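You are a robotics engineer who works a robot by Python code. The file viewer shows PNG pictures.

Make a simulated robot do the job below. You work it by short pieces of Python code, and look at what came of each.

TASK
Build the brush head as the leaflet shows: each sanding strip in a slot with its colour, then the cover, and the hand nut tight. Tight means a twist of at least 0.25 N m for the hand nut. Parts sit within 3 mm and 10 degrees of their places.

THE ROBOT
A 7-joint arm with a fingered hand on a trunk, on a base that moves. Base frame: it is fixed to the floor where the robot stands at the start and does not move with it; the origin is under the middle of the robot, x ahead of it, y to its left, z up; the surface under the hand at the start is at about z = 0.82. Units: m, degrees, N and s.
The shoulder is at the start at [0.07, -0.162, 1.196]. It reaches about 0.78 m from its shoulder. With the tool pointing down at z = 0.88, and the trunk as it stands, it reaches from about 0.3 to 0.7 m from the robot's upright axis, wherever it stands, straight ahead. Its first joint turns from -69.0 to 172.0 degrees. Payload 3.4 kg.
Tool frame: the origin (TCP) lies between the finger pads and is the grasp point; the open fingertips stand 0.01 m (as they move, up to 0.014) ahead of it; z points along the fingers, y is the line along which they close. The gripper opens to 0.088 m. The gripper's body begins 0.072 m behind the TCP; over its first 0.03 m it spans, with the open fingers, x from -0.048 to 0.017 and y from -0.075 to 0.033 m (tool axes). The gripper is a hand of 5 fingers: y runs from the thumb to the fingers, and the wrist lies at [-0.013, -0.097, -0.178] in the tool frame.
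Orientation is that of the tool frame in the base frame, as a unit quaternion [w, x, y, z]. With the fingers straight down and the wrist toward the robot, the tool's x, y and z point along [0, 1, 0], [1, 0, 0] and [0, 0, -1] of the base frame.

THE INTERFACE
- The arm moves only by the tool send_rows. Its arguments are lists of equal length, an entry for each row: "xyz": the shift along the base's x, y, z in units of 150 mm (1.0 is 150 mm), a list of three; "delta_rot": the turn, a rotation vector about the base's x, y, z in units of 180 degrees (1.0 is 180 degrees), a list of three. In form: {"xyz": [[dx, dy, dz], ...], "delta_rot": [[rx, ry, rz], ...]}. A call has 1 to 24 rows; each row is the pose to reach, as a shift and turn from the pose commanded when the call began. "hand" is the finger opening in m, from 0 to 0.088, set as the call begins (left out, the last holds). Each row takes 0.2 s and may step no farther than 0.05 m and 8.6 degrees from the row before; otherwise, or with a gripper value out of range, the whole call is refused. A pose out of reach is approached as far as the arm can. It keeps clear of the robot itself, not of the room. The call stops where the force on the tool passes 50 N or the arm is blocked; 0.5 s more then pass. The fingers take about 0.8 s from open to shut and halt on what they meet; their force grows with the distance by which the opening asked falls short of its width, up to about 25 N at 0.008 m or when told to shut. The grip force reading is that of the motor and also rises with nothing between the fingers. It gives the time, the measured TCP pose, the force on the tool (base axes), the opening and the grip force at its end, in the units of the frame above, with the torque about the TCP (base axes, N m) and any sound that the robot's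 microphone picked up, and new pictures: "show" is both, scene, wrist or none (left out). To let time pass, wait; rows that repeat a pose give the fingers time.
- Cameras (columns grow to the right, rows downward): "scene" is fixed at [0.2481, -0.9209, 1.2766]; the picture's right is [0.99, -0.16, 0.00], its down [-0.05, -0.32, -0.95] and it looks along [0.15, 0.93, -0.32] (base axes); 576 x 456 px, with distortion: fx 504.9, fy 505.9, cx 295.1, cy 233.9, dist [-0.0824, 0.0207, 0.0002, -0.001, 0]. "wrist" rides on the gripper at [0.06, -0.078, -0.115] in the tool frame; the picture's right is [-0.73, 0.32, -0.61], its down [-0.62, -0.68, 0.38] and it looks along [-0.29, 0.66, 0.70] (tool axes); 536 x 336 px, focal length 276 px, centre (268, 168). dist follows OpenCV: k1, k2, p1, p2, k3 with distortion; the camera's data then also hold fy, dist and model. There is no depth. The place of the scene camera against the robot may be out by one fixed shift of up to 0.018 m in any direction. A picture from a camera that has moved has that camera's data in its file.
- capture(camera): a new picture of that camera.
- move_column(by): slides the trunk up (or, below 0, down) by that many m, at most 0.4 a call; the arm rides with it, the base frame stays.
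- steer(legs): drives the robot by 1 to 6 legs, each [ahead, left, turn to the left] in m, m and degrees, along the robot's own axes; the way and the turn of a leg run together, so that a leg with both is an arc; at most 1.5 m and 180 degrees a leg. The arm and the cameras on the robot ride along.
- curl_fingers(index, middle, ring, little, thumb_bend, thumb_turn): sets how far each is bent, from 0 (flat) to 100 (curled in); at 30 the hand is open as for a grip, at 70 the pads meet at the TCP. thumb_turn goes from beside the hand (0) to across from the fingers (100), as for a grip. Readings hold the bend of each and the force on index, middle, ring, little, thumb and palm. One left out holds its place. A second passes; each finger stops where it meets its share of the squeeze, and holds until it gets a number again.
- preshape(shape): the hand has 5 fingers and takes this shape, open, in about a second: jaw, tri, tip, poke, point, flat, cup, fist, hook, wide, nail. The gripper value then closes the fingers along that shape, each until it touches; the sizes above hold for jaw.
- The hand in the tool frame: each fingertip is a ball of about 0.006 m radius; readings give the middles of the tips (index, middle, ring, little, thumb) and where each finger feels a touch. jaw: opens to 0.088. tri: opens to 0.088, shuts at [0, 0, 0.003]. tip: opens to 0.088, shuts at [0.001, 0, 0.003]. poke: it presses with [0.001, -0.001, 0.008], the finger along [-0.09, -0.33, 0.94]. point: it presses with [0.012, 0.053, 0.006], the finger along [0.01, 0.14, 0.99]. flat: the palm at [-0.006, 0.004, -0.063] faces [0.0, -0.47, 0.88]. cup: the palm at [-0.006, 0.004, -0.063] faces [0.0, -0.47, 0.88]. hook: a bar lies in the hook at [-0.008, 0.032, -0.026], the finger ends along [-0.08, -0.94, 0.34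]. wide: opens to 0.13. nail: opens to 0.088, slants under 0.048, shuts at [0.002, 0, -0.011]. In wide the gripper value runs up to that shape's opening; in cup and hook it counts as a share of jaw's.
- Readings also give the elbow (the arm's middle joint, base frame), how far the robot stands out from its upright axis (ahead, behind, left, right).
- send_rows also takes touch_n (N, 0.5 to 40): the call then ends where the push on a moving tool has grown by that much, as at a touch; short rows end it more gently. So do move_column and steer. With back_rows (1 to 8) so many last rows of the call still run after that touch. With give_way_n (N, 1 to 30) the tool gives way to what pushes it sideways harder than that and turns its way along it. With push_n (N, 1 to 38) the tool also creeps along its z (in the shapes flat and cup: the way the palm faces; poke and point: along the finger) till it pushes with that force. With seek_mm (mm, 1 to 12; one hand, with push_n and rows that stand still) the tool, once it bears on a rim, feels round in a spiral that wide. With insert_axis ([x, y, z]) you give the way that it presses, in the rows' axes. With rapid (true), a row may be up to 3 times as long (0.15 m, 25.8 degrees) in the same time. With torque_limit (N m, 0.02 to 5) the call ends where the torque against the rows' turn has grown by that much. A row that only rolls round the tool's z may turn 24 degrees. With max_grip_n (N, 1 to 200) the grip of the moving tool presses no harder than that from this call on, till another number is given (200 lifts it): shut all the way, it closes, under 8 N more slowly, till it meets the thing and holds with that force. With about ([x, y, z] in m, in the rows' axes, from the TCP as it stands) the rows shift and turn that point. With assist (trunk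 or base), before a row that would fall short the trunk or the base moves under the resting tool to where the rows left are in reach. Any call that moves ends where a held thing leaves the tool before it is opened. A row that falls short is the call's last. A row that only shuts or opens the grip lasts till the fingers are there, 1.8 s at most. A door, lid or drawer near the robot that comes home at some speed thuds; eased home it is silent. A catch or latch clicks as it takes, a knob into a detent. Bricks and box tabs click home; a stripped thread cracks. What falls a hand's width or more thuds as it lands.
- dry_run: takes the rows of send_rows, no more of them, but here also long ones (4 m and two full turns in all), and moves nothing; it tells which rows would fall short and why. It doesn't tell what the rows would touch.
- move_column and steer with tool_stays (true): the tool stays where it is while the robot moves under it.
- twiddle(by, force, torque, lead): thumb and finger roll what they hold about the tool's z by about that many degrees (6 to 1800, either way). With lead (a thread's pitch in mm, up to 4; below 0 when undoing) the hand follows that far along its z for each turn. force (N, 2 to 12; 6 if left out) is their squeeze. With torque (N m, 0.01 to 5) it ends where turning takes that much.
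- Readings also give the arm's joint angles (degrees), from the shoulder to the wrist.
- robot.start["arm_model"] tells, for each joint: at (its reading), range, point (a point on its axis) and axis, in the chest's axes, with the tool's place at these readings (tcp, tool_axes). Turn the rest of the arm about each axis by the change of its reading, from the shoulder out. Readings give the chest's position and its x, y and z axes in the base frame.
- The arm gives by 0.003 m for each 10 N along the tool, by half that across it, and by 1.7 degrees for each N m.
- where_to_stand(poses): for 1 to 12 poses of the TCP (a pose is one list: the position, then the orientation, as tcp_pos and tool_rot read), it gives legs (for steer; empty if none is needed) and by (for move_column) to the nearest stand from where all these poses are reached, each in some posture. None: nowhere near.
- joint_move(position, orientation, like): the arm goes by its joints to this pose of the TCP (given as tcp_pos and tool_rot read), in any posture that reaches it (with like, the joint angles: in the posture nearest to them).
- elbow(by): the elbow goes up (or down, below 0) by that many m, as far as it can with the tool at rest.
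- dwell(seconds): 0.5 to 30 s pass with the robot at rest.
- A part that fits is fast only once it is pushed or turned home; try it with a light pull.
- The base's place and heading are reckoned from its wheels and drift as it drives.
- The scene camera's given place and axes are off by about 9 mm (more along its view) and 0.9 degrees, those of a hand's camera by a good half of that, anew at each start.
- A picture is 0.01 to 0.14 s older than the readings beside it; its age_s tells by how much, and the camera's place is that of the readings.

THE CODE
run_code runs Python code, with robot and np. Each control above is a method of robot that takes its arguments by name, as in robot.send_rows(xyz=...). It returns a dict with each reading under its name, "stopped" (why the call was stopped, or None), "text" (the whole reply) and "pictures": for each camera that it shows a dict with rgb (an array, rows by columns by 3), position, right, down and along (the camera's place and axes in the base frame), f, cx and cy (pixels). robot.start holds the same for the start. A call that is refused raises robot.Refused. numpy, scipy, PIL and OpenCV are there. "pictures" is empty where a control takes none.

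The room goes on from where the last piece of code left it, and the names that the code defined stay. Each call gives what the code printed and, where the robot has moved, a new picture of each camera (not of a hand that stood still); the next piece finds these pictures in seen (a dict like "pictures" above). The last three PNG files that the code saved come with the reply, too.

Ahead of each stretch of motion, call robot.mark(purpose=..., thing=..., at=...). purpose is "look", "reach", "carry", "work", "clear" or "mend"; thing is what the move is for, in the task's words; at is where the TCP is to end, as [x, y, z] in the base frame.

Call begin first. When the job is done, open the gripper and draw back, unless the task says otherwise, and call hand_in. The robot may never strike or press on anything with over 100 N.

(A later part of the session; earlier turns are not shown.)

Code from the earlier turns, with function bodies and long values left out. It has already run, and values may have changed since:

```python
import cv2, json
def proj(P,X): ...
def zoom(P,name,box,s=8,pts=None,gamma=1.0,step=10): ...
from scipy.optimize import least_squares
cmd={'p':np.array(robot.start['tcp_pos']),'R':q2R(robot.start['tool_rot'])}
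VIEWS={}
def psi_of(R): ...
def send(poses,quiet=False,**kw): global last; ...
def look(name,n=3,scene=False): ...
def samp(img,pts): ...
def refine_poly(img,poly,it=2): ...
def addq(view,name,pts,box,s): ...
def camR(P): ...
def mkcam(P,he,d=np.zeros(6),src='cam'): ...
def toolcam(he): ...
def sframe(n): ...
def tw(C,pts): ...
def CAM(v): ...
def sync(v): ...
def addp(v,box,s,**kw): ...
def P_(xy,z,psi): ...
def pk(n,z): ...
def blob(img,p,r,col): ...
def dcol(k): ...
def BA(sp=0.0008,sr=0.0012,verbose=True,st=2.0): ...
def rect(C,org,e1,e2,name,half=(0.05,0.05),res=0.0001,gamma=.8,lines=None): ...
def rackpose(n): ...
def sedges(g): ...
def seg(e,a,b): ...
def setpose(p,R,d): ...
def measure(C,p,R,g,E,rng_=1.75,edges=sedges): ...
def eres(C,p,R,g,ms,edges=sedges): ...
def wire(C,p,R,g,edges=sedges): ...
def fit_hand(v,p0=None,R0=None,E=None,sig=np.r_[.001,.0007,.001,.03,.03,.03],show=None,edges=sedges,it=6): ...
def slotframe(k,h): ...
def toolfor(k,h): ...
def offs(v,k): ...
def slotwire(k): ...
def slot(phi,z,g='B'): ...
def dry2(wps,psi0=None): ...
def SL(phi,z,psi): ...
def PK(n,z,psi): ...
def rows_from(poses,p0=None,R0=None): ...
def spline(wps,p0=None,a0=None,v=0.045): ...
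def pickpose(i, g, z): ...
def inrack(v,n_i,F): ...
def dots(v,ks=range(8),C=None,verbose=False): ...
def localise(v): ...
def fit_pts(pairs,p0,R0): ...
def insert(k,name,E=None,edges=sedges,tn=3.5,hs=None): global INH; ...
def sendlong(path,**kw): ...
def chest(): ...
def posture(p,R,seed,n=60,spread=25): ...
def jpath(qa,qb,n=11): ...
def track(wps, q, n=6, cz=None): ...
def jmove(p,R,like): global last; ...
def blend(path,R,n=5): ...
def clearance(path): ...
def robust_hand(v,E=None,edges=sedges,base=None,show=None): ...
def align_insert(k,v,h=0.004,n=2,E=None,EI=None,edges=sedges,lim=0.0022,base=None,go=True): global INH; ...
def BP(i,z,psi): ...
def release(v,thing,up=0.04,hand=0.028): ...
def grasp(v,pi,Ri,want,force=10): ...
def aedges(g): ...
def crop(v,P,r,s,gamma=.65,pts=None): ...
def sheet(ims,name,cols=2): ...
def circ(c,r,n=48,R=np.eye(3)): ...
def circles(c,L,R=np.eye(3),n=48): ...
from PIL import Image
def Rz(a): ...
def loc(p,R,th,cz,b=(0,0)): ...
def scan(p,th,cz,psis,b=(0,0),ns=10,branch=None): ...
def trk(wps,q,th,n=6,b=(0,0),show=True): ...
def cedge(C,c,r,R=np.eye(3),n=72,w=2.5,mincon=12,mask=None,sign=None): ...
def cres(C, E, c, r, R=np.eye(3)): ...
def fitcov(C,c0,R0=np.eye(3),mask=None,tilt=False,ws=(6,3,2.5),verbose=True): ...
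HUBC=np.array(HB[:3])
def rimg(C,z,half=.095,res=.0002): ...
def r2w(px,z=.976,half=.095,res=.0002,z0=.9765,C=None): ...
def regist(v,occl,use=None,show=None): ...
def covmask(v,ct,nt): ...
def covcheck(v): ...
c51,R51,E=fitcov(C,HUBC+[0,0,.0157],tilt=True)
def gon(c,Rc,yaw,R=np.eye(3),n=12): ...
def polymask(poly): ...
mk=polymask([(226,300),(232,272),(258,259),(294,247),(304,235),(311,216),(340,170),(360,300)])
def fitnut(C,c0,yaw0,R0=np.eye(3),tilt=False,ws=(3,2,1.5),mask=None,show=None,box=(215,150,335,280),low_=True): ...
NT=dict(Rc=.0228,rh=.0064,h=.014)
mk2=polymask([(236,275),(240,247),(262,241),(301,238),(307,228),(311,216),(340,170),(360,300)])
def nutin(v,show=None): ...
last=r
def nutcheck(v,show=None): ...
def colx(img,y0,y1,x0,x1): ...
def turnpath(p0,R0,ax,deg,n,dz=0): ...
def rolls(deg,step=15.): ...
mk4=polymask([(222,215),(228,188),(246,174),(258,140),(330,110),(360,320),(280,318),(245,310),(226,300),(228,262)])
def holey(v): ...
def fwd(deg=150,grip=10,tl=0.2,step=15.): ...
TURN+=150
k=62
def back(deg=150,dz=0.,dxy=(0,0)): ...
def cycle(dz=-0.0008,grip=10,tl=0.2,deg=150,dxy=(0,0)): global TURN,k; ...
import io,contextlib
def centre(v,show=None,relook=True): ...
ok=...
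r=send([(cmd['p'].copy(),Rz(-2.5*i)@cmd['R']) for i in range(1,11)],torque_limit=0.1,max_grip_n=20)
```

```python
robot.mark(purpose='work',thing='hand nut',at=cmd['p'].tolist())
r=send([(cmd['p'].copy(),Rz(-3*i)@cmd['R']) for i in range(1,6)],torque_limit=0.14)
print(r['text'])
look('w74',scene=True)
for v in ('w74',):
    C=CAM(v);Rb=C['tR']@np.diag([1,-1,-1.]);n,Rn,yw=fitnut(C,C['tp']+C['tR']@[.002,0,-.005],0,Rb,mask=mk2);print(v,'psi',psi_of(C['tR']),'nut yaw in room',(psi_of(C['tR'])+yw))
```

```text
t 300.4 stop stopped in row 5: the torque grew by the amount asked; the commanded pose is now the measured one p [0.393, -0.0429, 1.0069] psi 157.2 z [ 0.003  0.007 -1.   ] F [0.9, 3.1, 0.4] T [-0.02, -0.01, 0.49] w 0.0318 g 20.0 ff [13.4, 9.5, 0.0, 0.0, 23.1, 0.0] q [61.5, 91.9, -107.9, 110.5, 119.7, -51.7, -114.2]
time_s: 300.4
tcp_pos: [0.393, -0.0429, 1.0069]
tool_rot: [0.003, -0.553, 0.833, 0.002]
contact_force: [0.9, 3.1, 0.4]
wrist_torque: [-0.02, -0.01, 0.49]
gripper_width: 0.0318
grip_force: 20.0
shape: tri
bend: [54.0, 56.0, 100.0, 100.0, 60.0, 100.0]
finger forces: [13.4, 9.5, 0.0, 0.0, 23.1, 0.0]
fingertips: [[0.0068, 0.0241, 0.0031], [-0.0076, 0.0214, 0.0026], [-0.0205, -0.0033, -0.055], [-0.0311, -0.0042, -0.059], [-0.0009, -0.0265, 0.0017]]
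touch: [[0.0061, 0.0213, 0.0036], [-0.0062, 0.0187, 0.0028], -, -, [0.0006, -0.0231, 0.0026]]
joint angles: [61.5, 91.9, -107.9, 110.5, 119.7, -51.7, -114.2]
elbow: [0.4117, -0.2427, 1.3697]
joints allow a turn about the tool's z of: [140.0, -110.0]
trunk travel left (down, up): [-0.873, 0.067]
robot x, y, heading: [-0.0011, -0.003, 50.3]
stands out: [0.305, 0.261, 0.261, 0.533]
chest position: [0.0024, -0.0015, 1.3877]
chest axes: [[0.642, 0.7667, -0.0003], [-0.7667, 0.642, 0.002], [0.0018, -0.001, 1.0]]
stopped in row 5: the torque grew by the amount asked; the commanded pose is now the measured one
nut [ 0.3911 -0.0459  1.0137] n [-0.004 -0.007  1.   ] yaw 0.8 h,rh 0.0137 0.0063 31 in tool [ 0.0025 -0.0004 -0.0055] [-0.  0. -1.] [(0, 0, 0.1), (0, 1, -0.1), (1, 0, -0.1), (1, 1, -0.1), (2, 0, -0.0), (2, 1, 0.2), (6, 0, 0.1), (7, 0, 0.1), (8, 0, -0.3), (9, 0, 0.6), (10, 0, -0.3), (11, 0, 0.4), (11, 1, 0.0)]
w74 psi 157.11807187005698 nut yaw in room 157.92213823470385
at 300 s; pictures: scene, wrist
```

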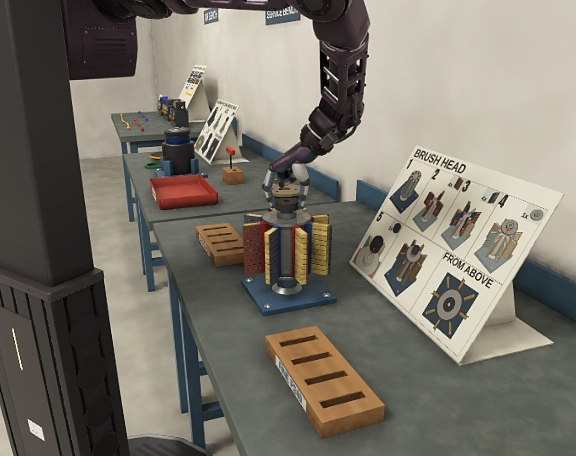

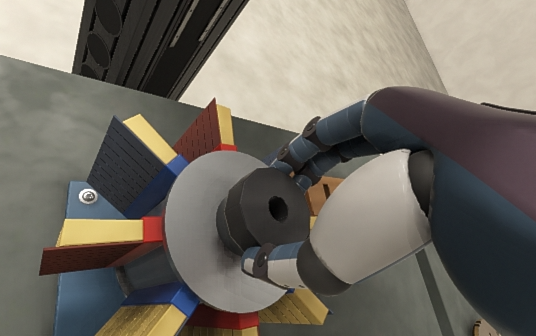

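```python
p0=cmd['p'].copy();R0=cmd['R'].copy()
end=p0+[0.01,0.03,0.125]
path=[(p0,R0),(p0,R0),(p0+[0,0,.015],R0),(p0+[0,0,.05],R0),(p0+[.005,.015,.092],R0),(end,R0)]
xyz,rot=rows_from(path);t=robot.dry_run(xyz=xyz,delta_rot=rot)['text'];print(t.split('\n')[0])
if t.startswith('every row'):
    robot.mark(purpose='clear',thing='hand nut',at=end.tolist())
    r=send(path,hand=0.075);print(r['text'])
    look('w75',scene=True)
    zoom(VIEWS['w75'],'zw.png',(40,120,290,336),4,gamma=.8)
    zoom(VIEWS['w75s'],'zs.png',(220,170,360,320),7)
    Image.fromarray(VIEWS['w75s']['rgb']).resize((1152,912),Image.LANCZOS).save('s75.png')
```

```text
every row is in reach
t 302.9 stop None p [0.3986, -0.0131, 1.1308] psi 156.5 z [ 0.006  0.006 -1.   ] F [0.2, -0.1, -0.1] T [-0.02, 0.03, -0.01] w 0.0767 g 0.2 ff [0.1, 0.1, 0.0, 0.1, 0.0, 0.0] q [69.7, 99.9, -89.5, 121.8, 121.3, -71.1, -96.1]
time_s: 302.9
tcp_pos: [0.3986, -0.0131, 1.1308]
tool_rot: [0.004, -0.548, 0.836, 0.001]
contact_force: [0.2, -0.1, -0.1]
wrist_torque: [-0.02, 0.03, -0.01]
gripper_width: 0.0767
grip_force: 0.2
shape: tri
bend: [35.0, 36.0, 95.0, 96.0, 35.0, 98.0]
finger forces: [0.1, 0.1, 0.0, 0.1, 0.0, 0.0]
fingertips: [[0.0078, 0.0442, 0.004], [-0.0083, 0.0434, 0.0043], [-0.0206, -0.0058, -0.0454], [-0.0297, -0.0065, -0.052], [-0.0004, -0.0445, 0.0031]]
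joint angles: [69.7, 99.9, -89.5, 121.8, 121.3, -71.1, -96.1]
elbow: [0.3886, -0.2663, 1.3987]
joints allow a turn about the tool's z of: [70.0, -10.0]
trunk travel left (down, up): [-0.873, 0.067]
robot x, y, heading: [-0.0011, -0.003, 50.3]
stands out: [0.329, 0.261, 0.261, 0.533]
chest position: [0.0023, -0.002, 1.3877]
chest axes: [[0.6419, 0.7668, 0.0], [-0.7668, 0.6419, 0.0023], [0.0017, -0.0015, 1.0]]
at 303 s; pictures: scene, wrist, zw.png, zs.png, s75.png
```

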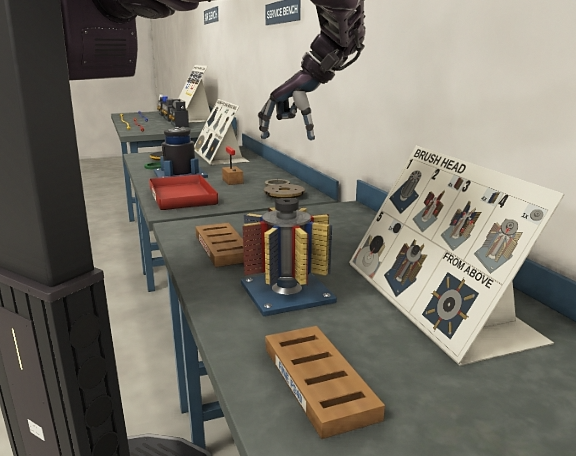

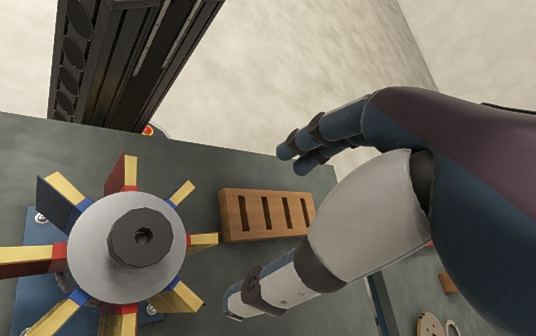

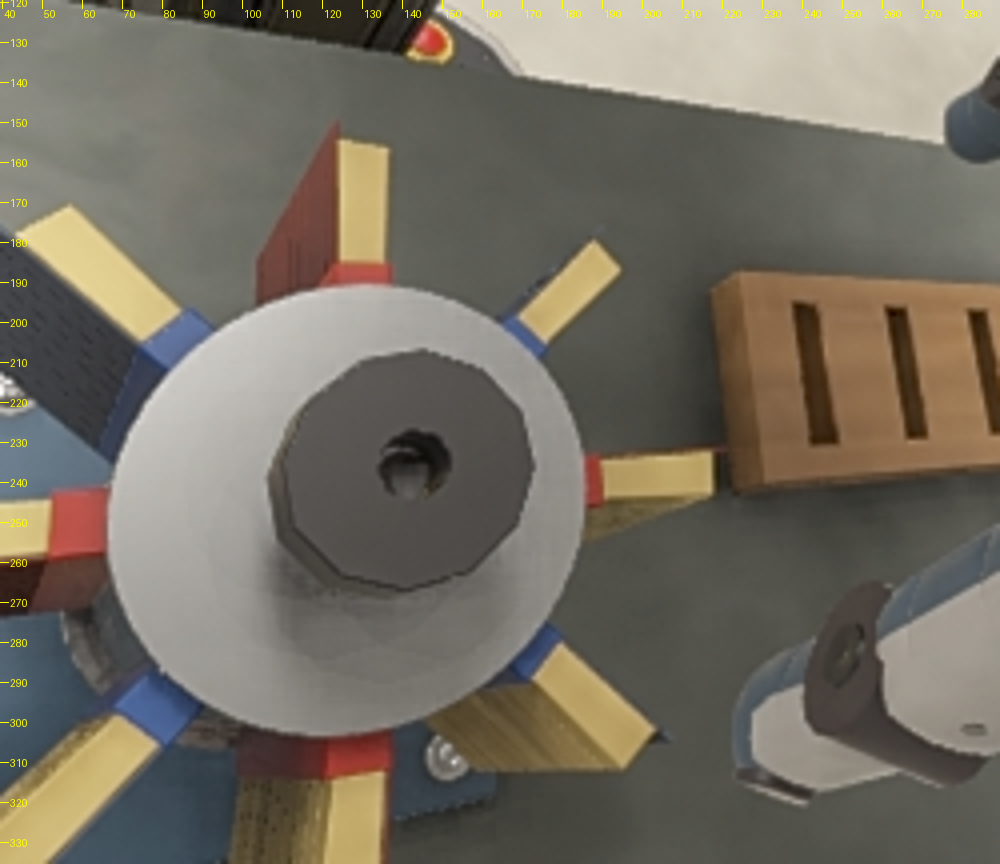

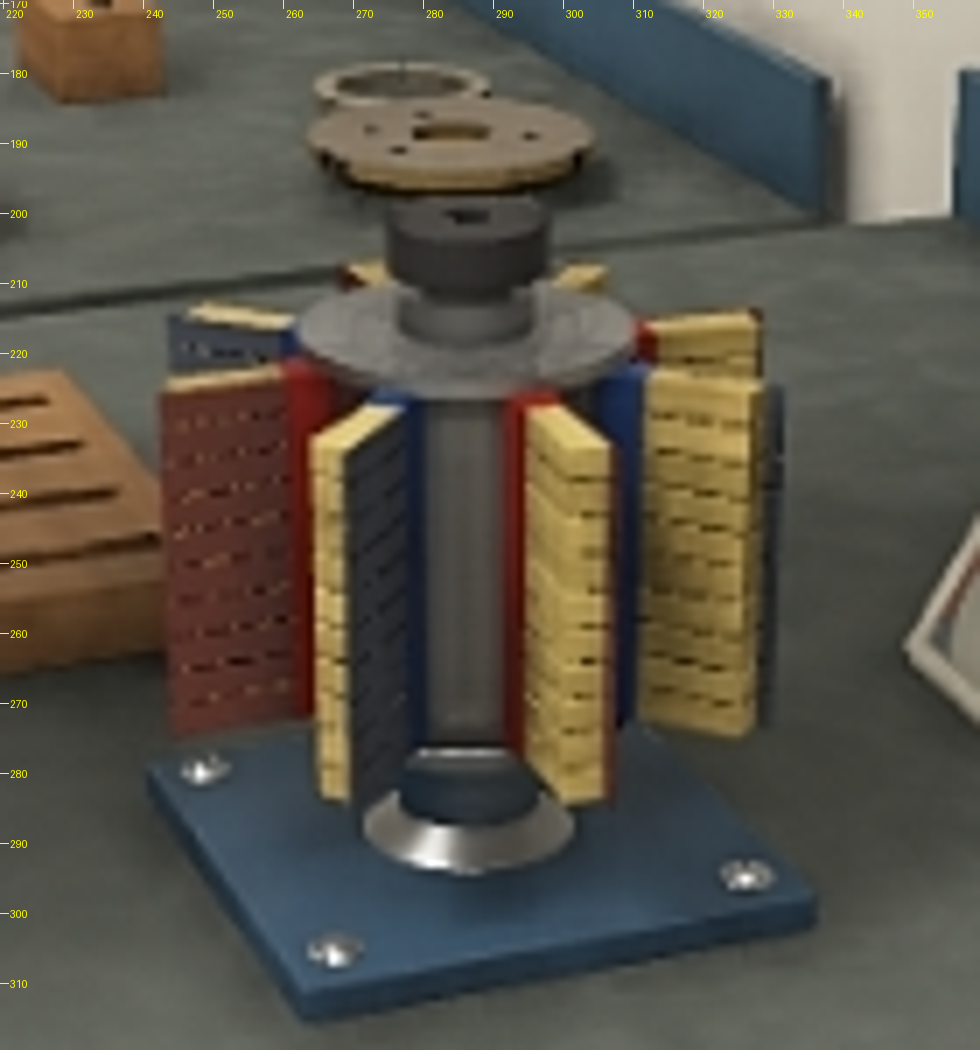

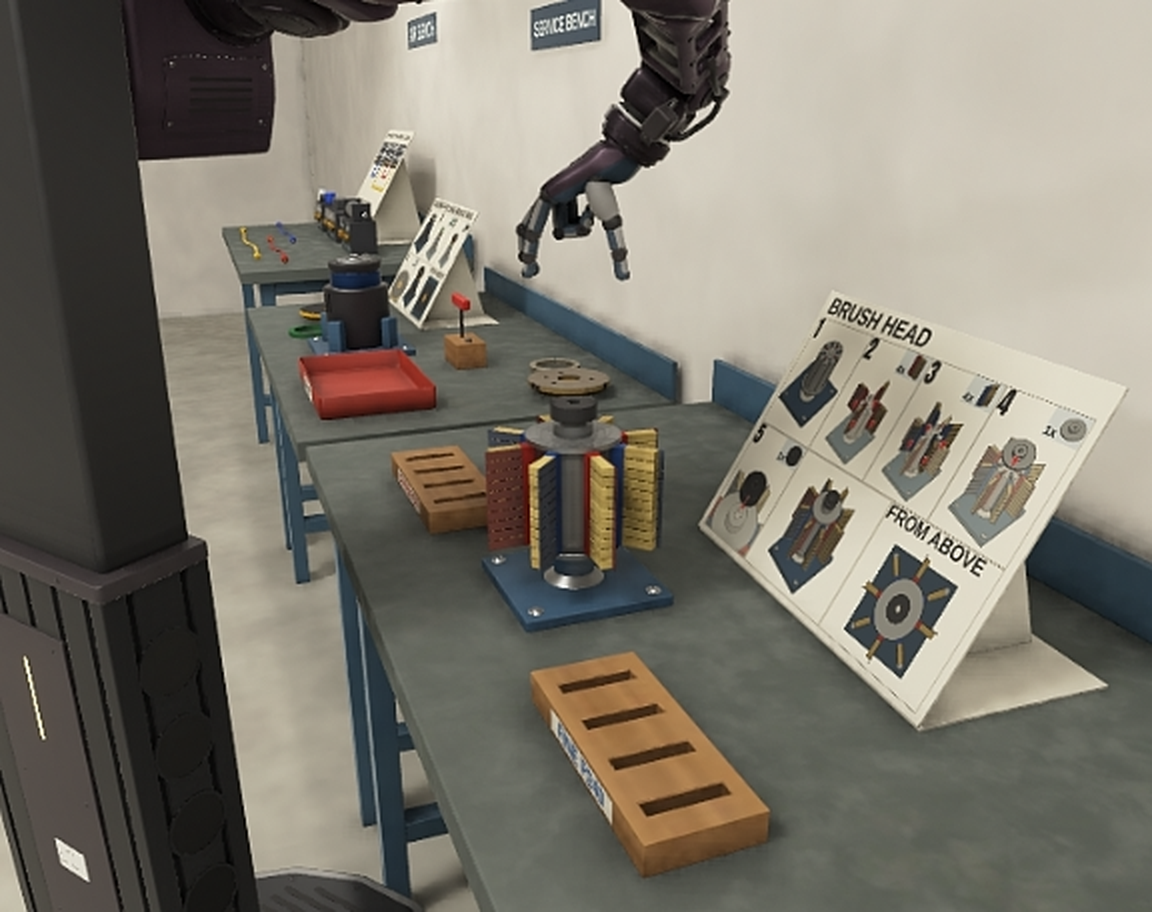

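```python
C=CAM('w75');Rb=C['tR']@np.diag([1,-1,-1.])
c=c51.copy();mkn=lambda e:np.linalg.norm(e-[140,237],axis=1)>38
for w in (5,3,2):
    e=cedge(C,c-[0,0,.011],.046,n=120,w=w,mask=mkn);c=least_squares(lambda y:cres(C,e,y-[0,0,.011],.046),c,x_scale=1e-3,loss='cauchy',f_scale=.4).x
print('cover',c.round(4),'hub',HUBC.round(4))
n,Rn,yw=fitnut(C,c+[0,0,.019],1,Rb,tilt=True,ws=(4,2.5,1.5),low_=False);print('nut yaw in room',psi_of(C['tR'])+yw,'nut-cover mm',((n-c)*1000).round(1))
A=robot.start['pictures']['scene']['rgb'].astype(float);B=VIEWS['w75s']['rgb'].astype(float)
Image.fromarray(np.hstack([A,B,np.clip(np.abs(A-B*A.mean()/B.mean())*3,0,255)]).astype(np.uint8)).save('cmp.png')
```

```text
cover [ 0.3917 -0.0464  0.9933] hub [ 0.3916 -0.0461  0.977 ]
nut [ 0.3923 -0.0474  1.0153] n [-0.072  0.008  0.997] yaw 1.6 h,rh 0.0132 0.0064 31 in tool [ 0.0341 -0.0074  0.116 ] [ 0.015  0.067 -0.998] [(0, 0, 0.7), (1, 0, -0.4), (2, 0, -0.1), (3, 0, -0.3), (4, 0, 0.9), (5, 0, 0.0), (6, 0, -0.2), (7, 0, 0.0), (8, 0, 0.2), (9, 0, 0.1), (10, 0, -0.1), (11, 0, -0.3)]
nut yaw in room 158.00383482435473 nut-cover mm [ 0.6 -1.  22. ]
at 303 s; pictures: cmp.png
```

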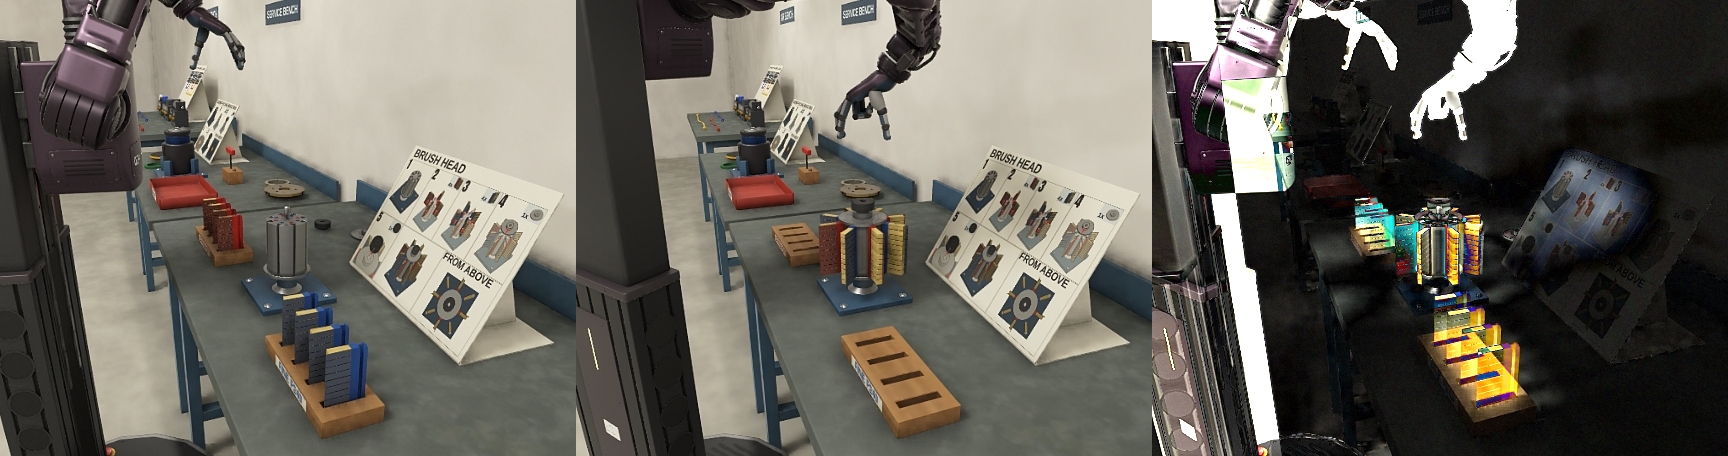

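Request:
hand_in()

```text
Handed in.
```

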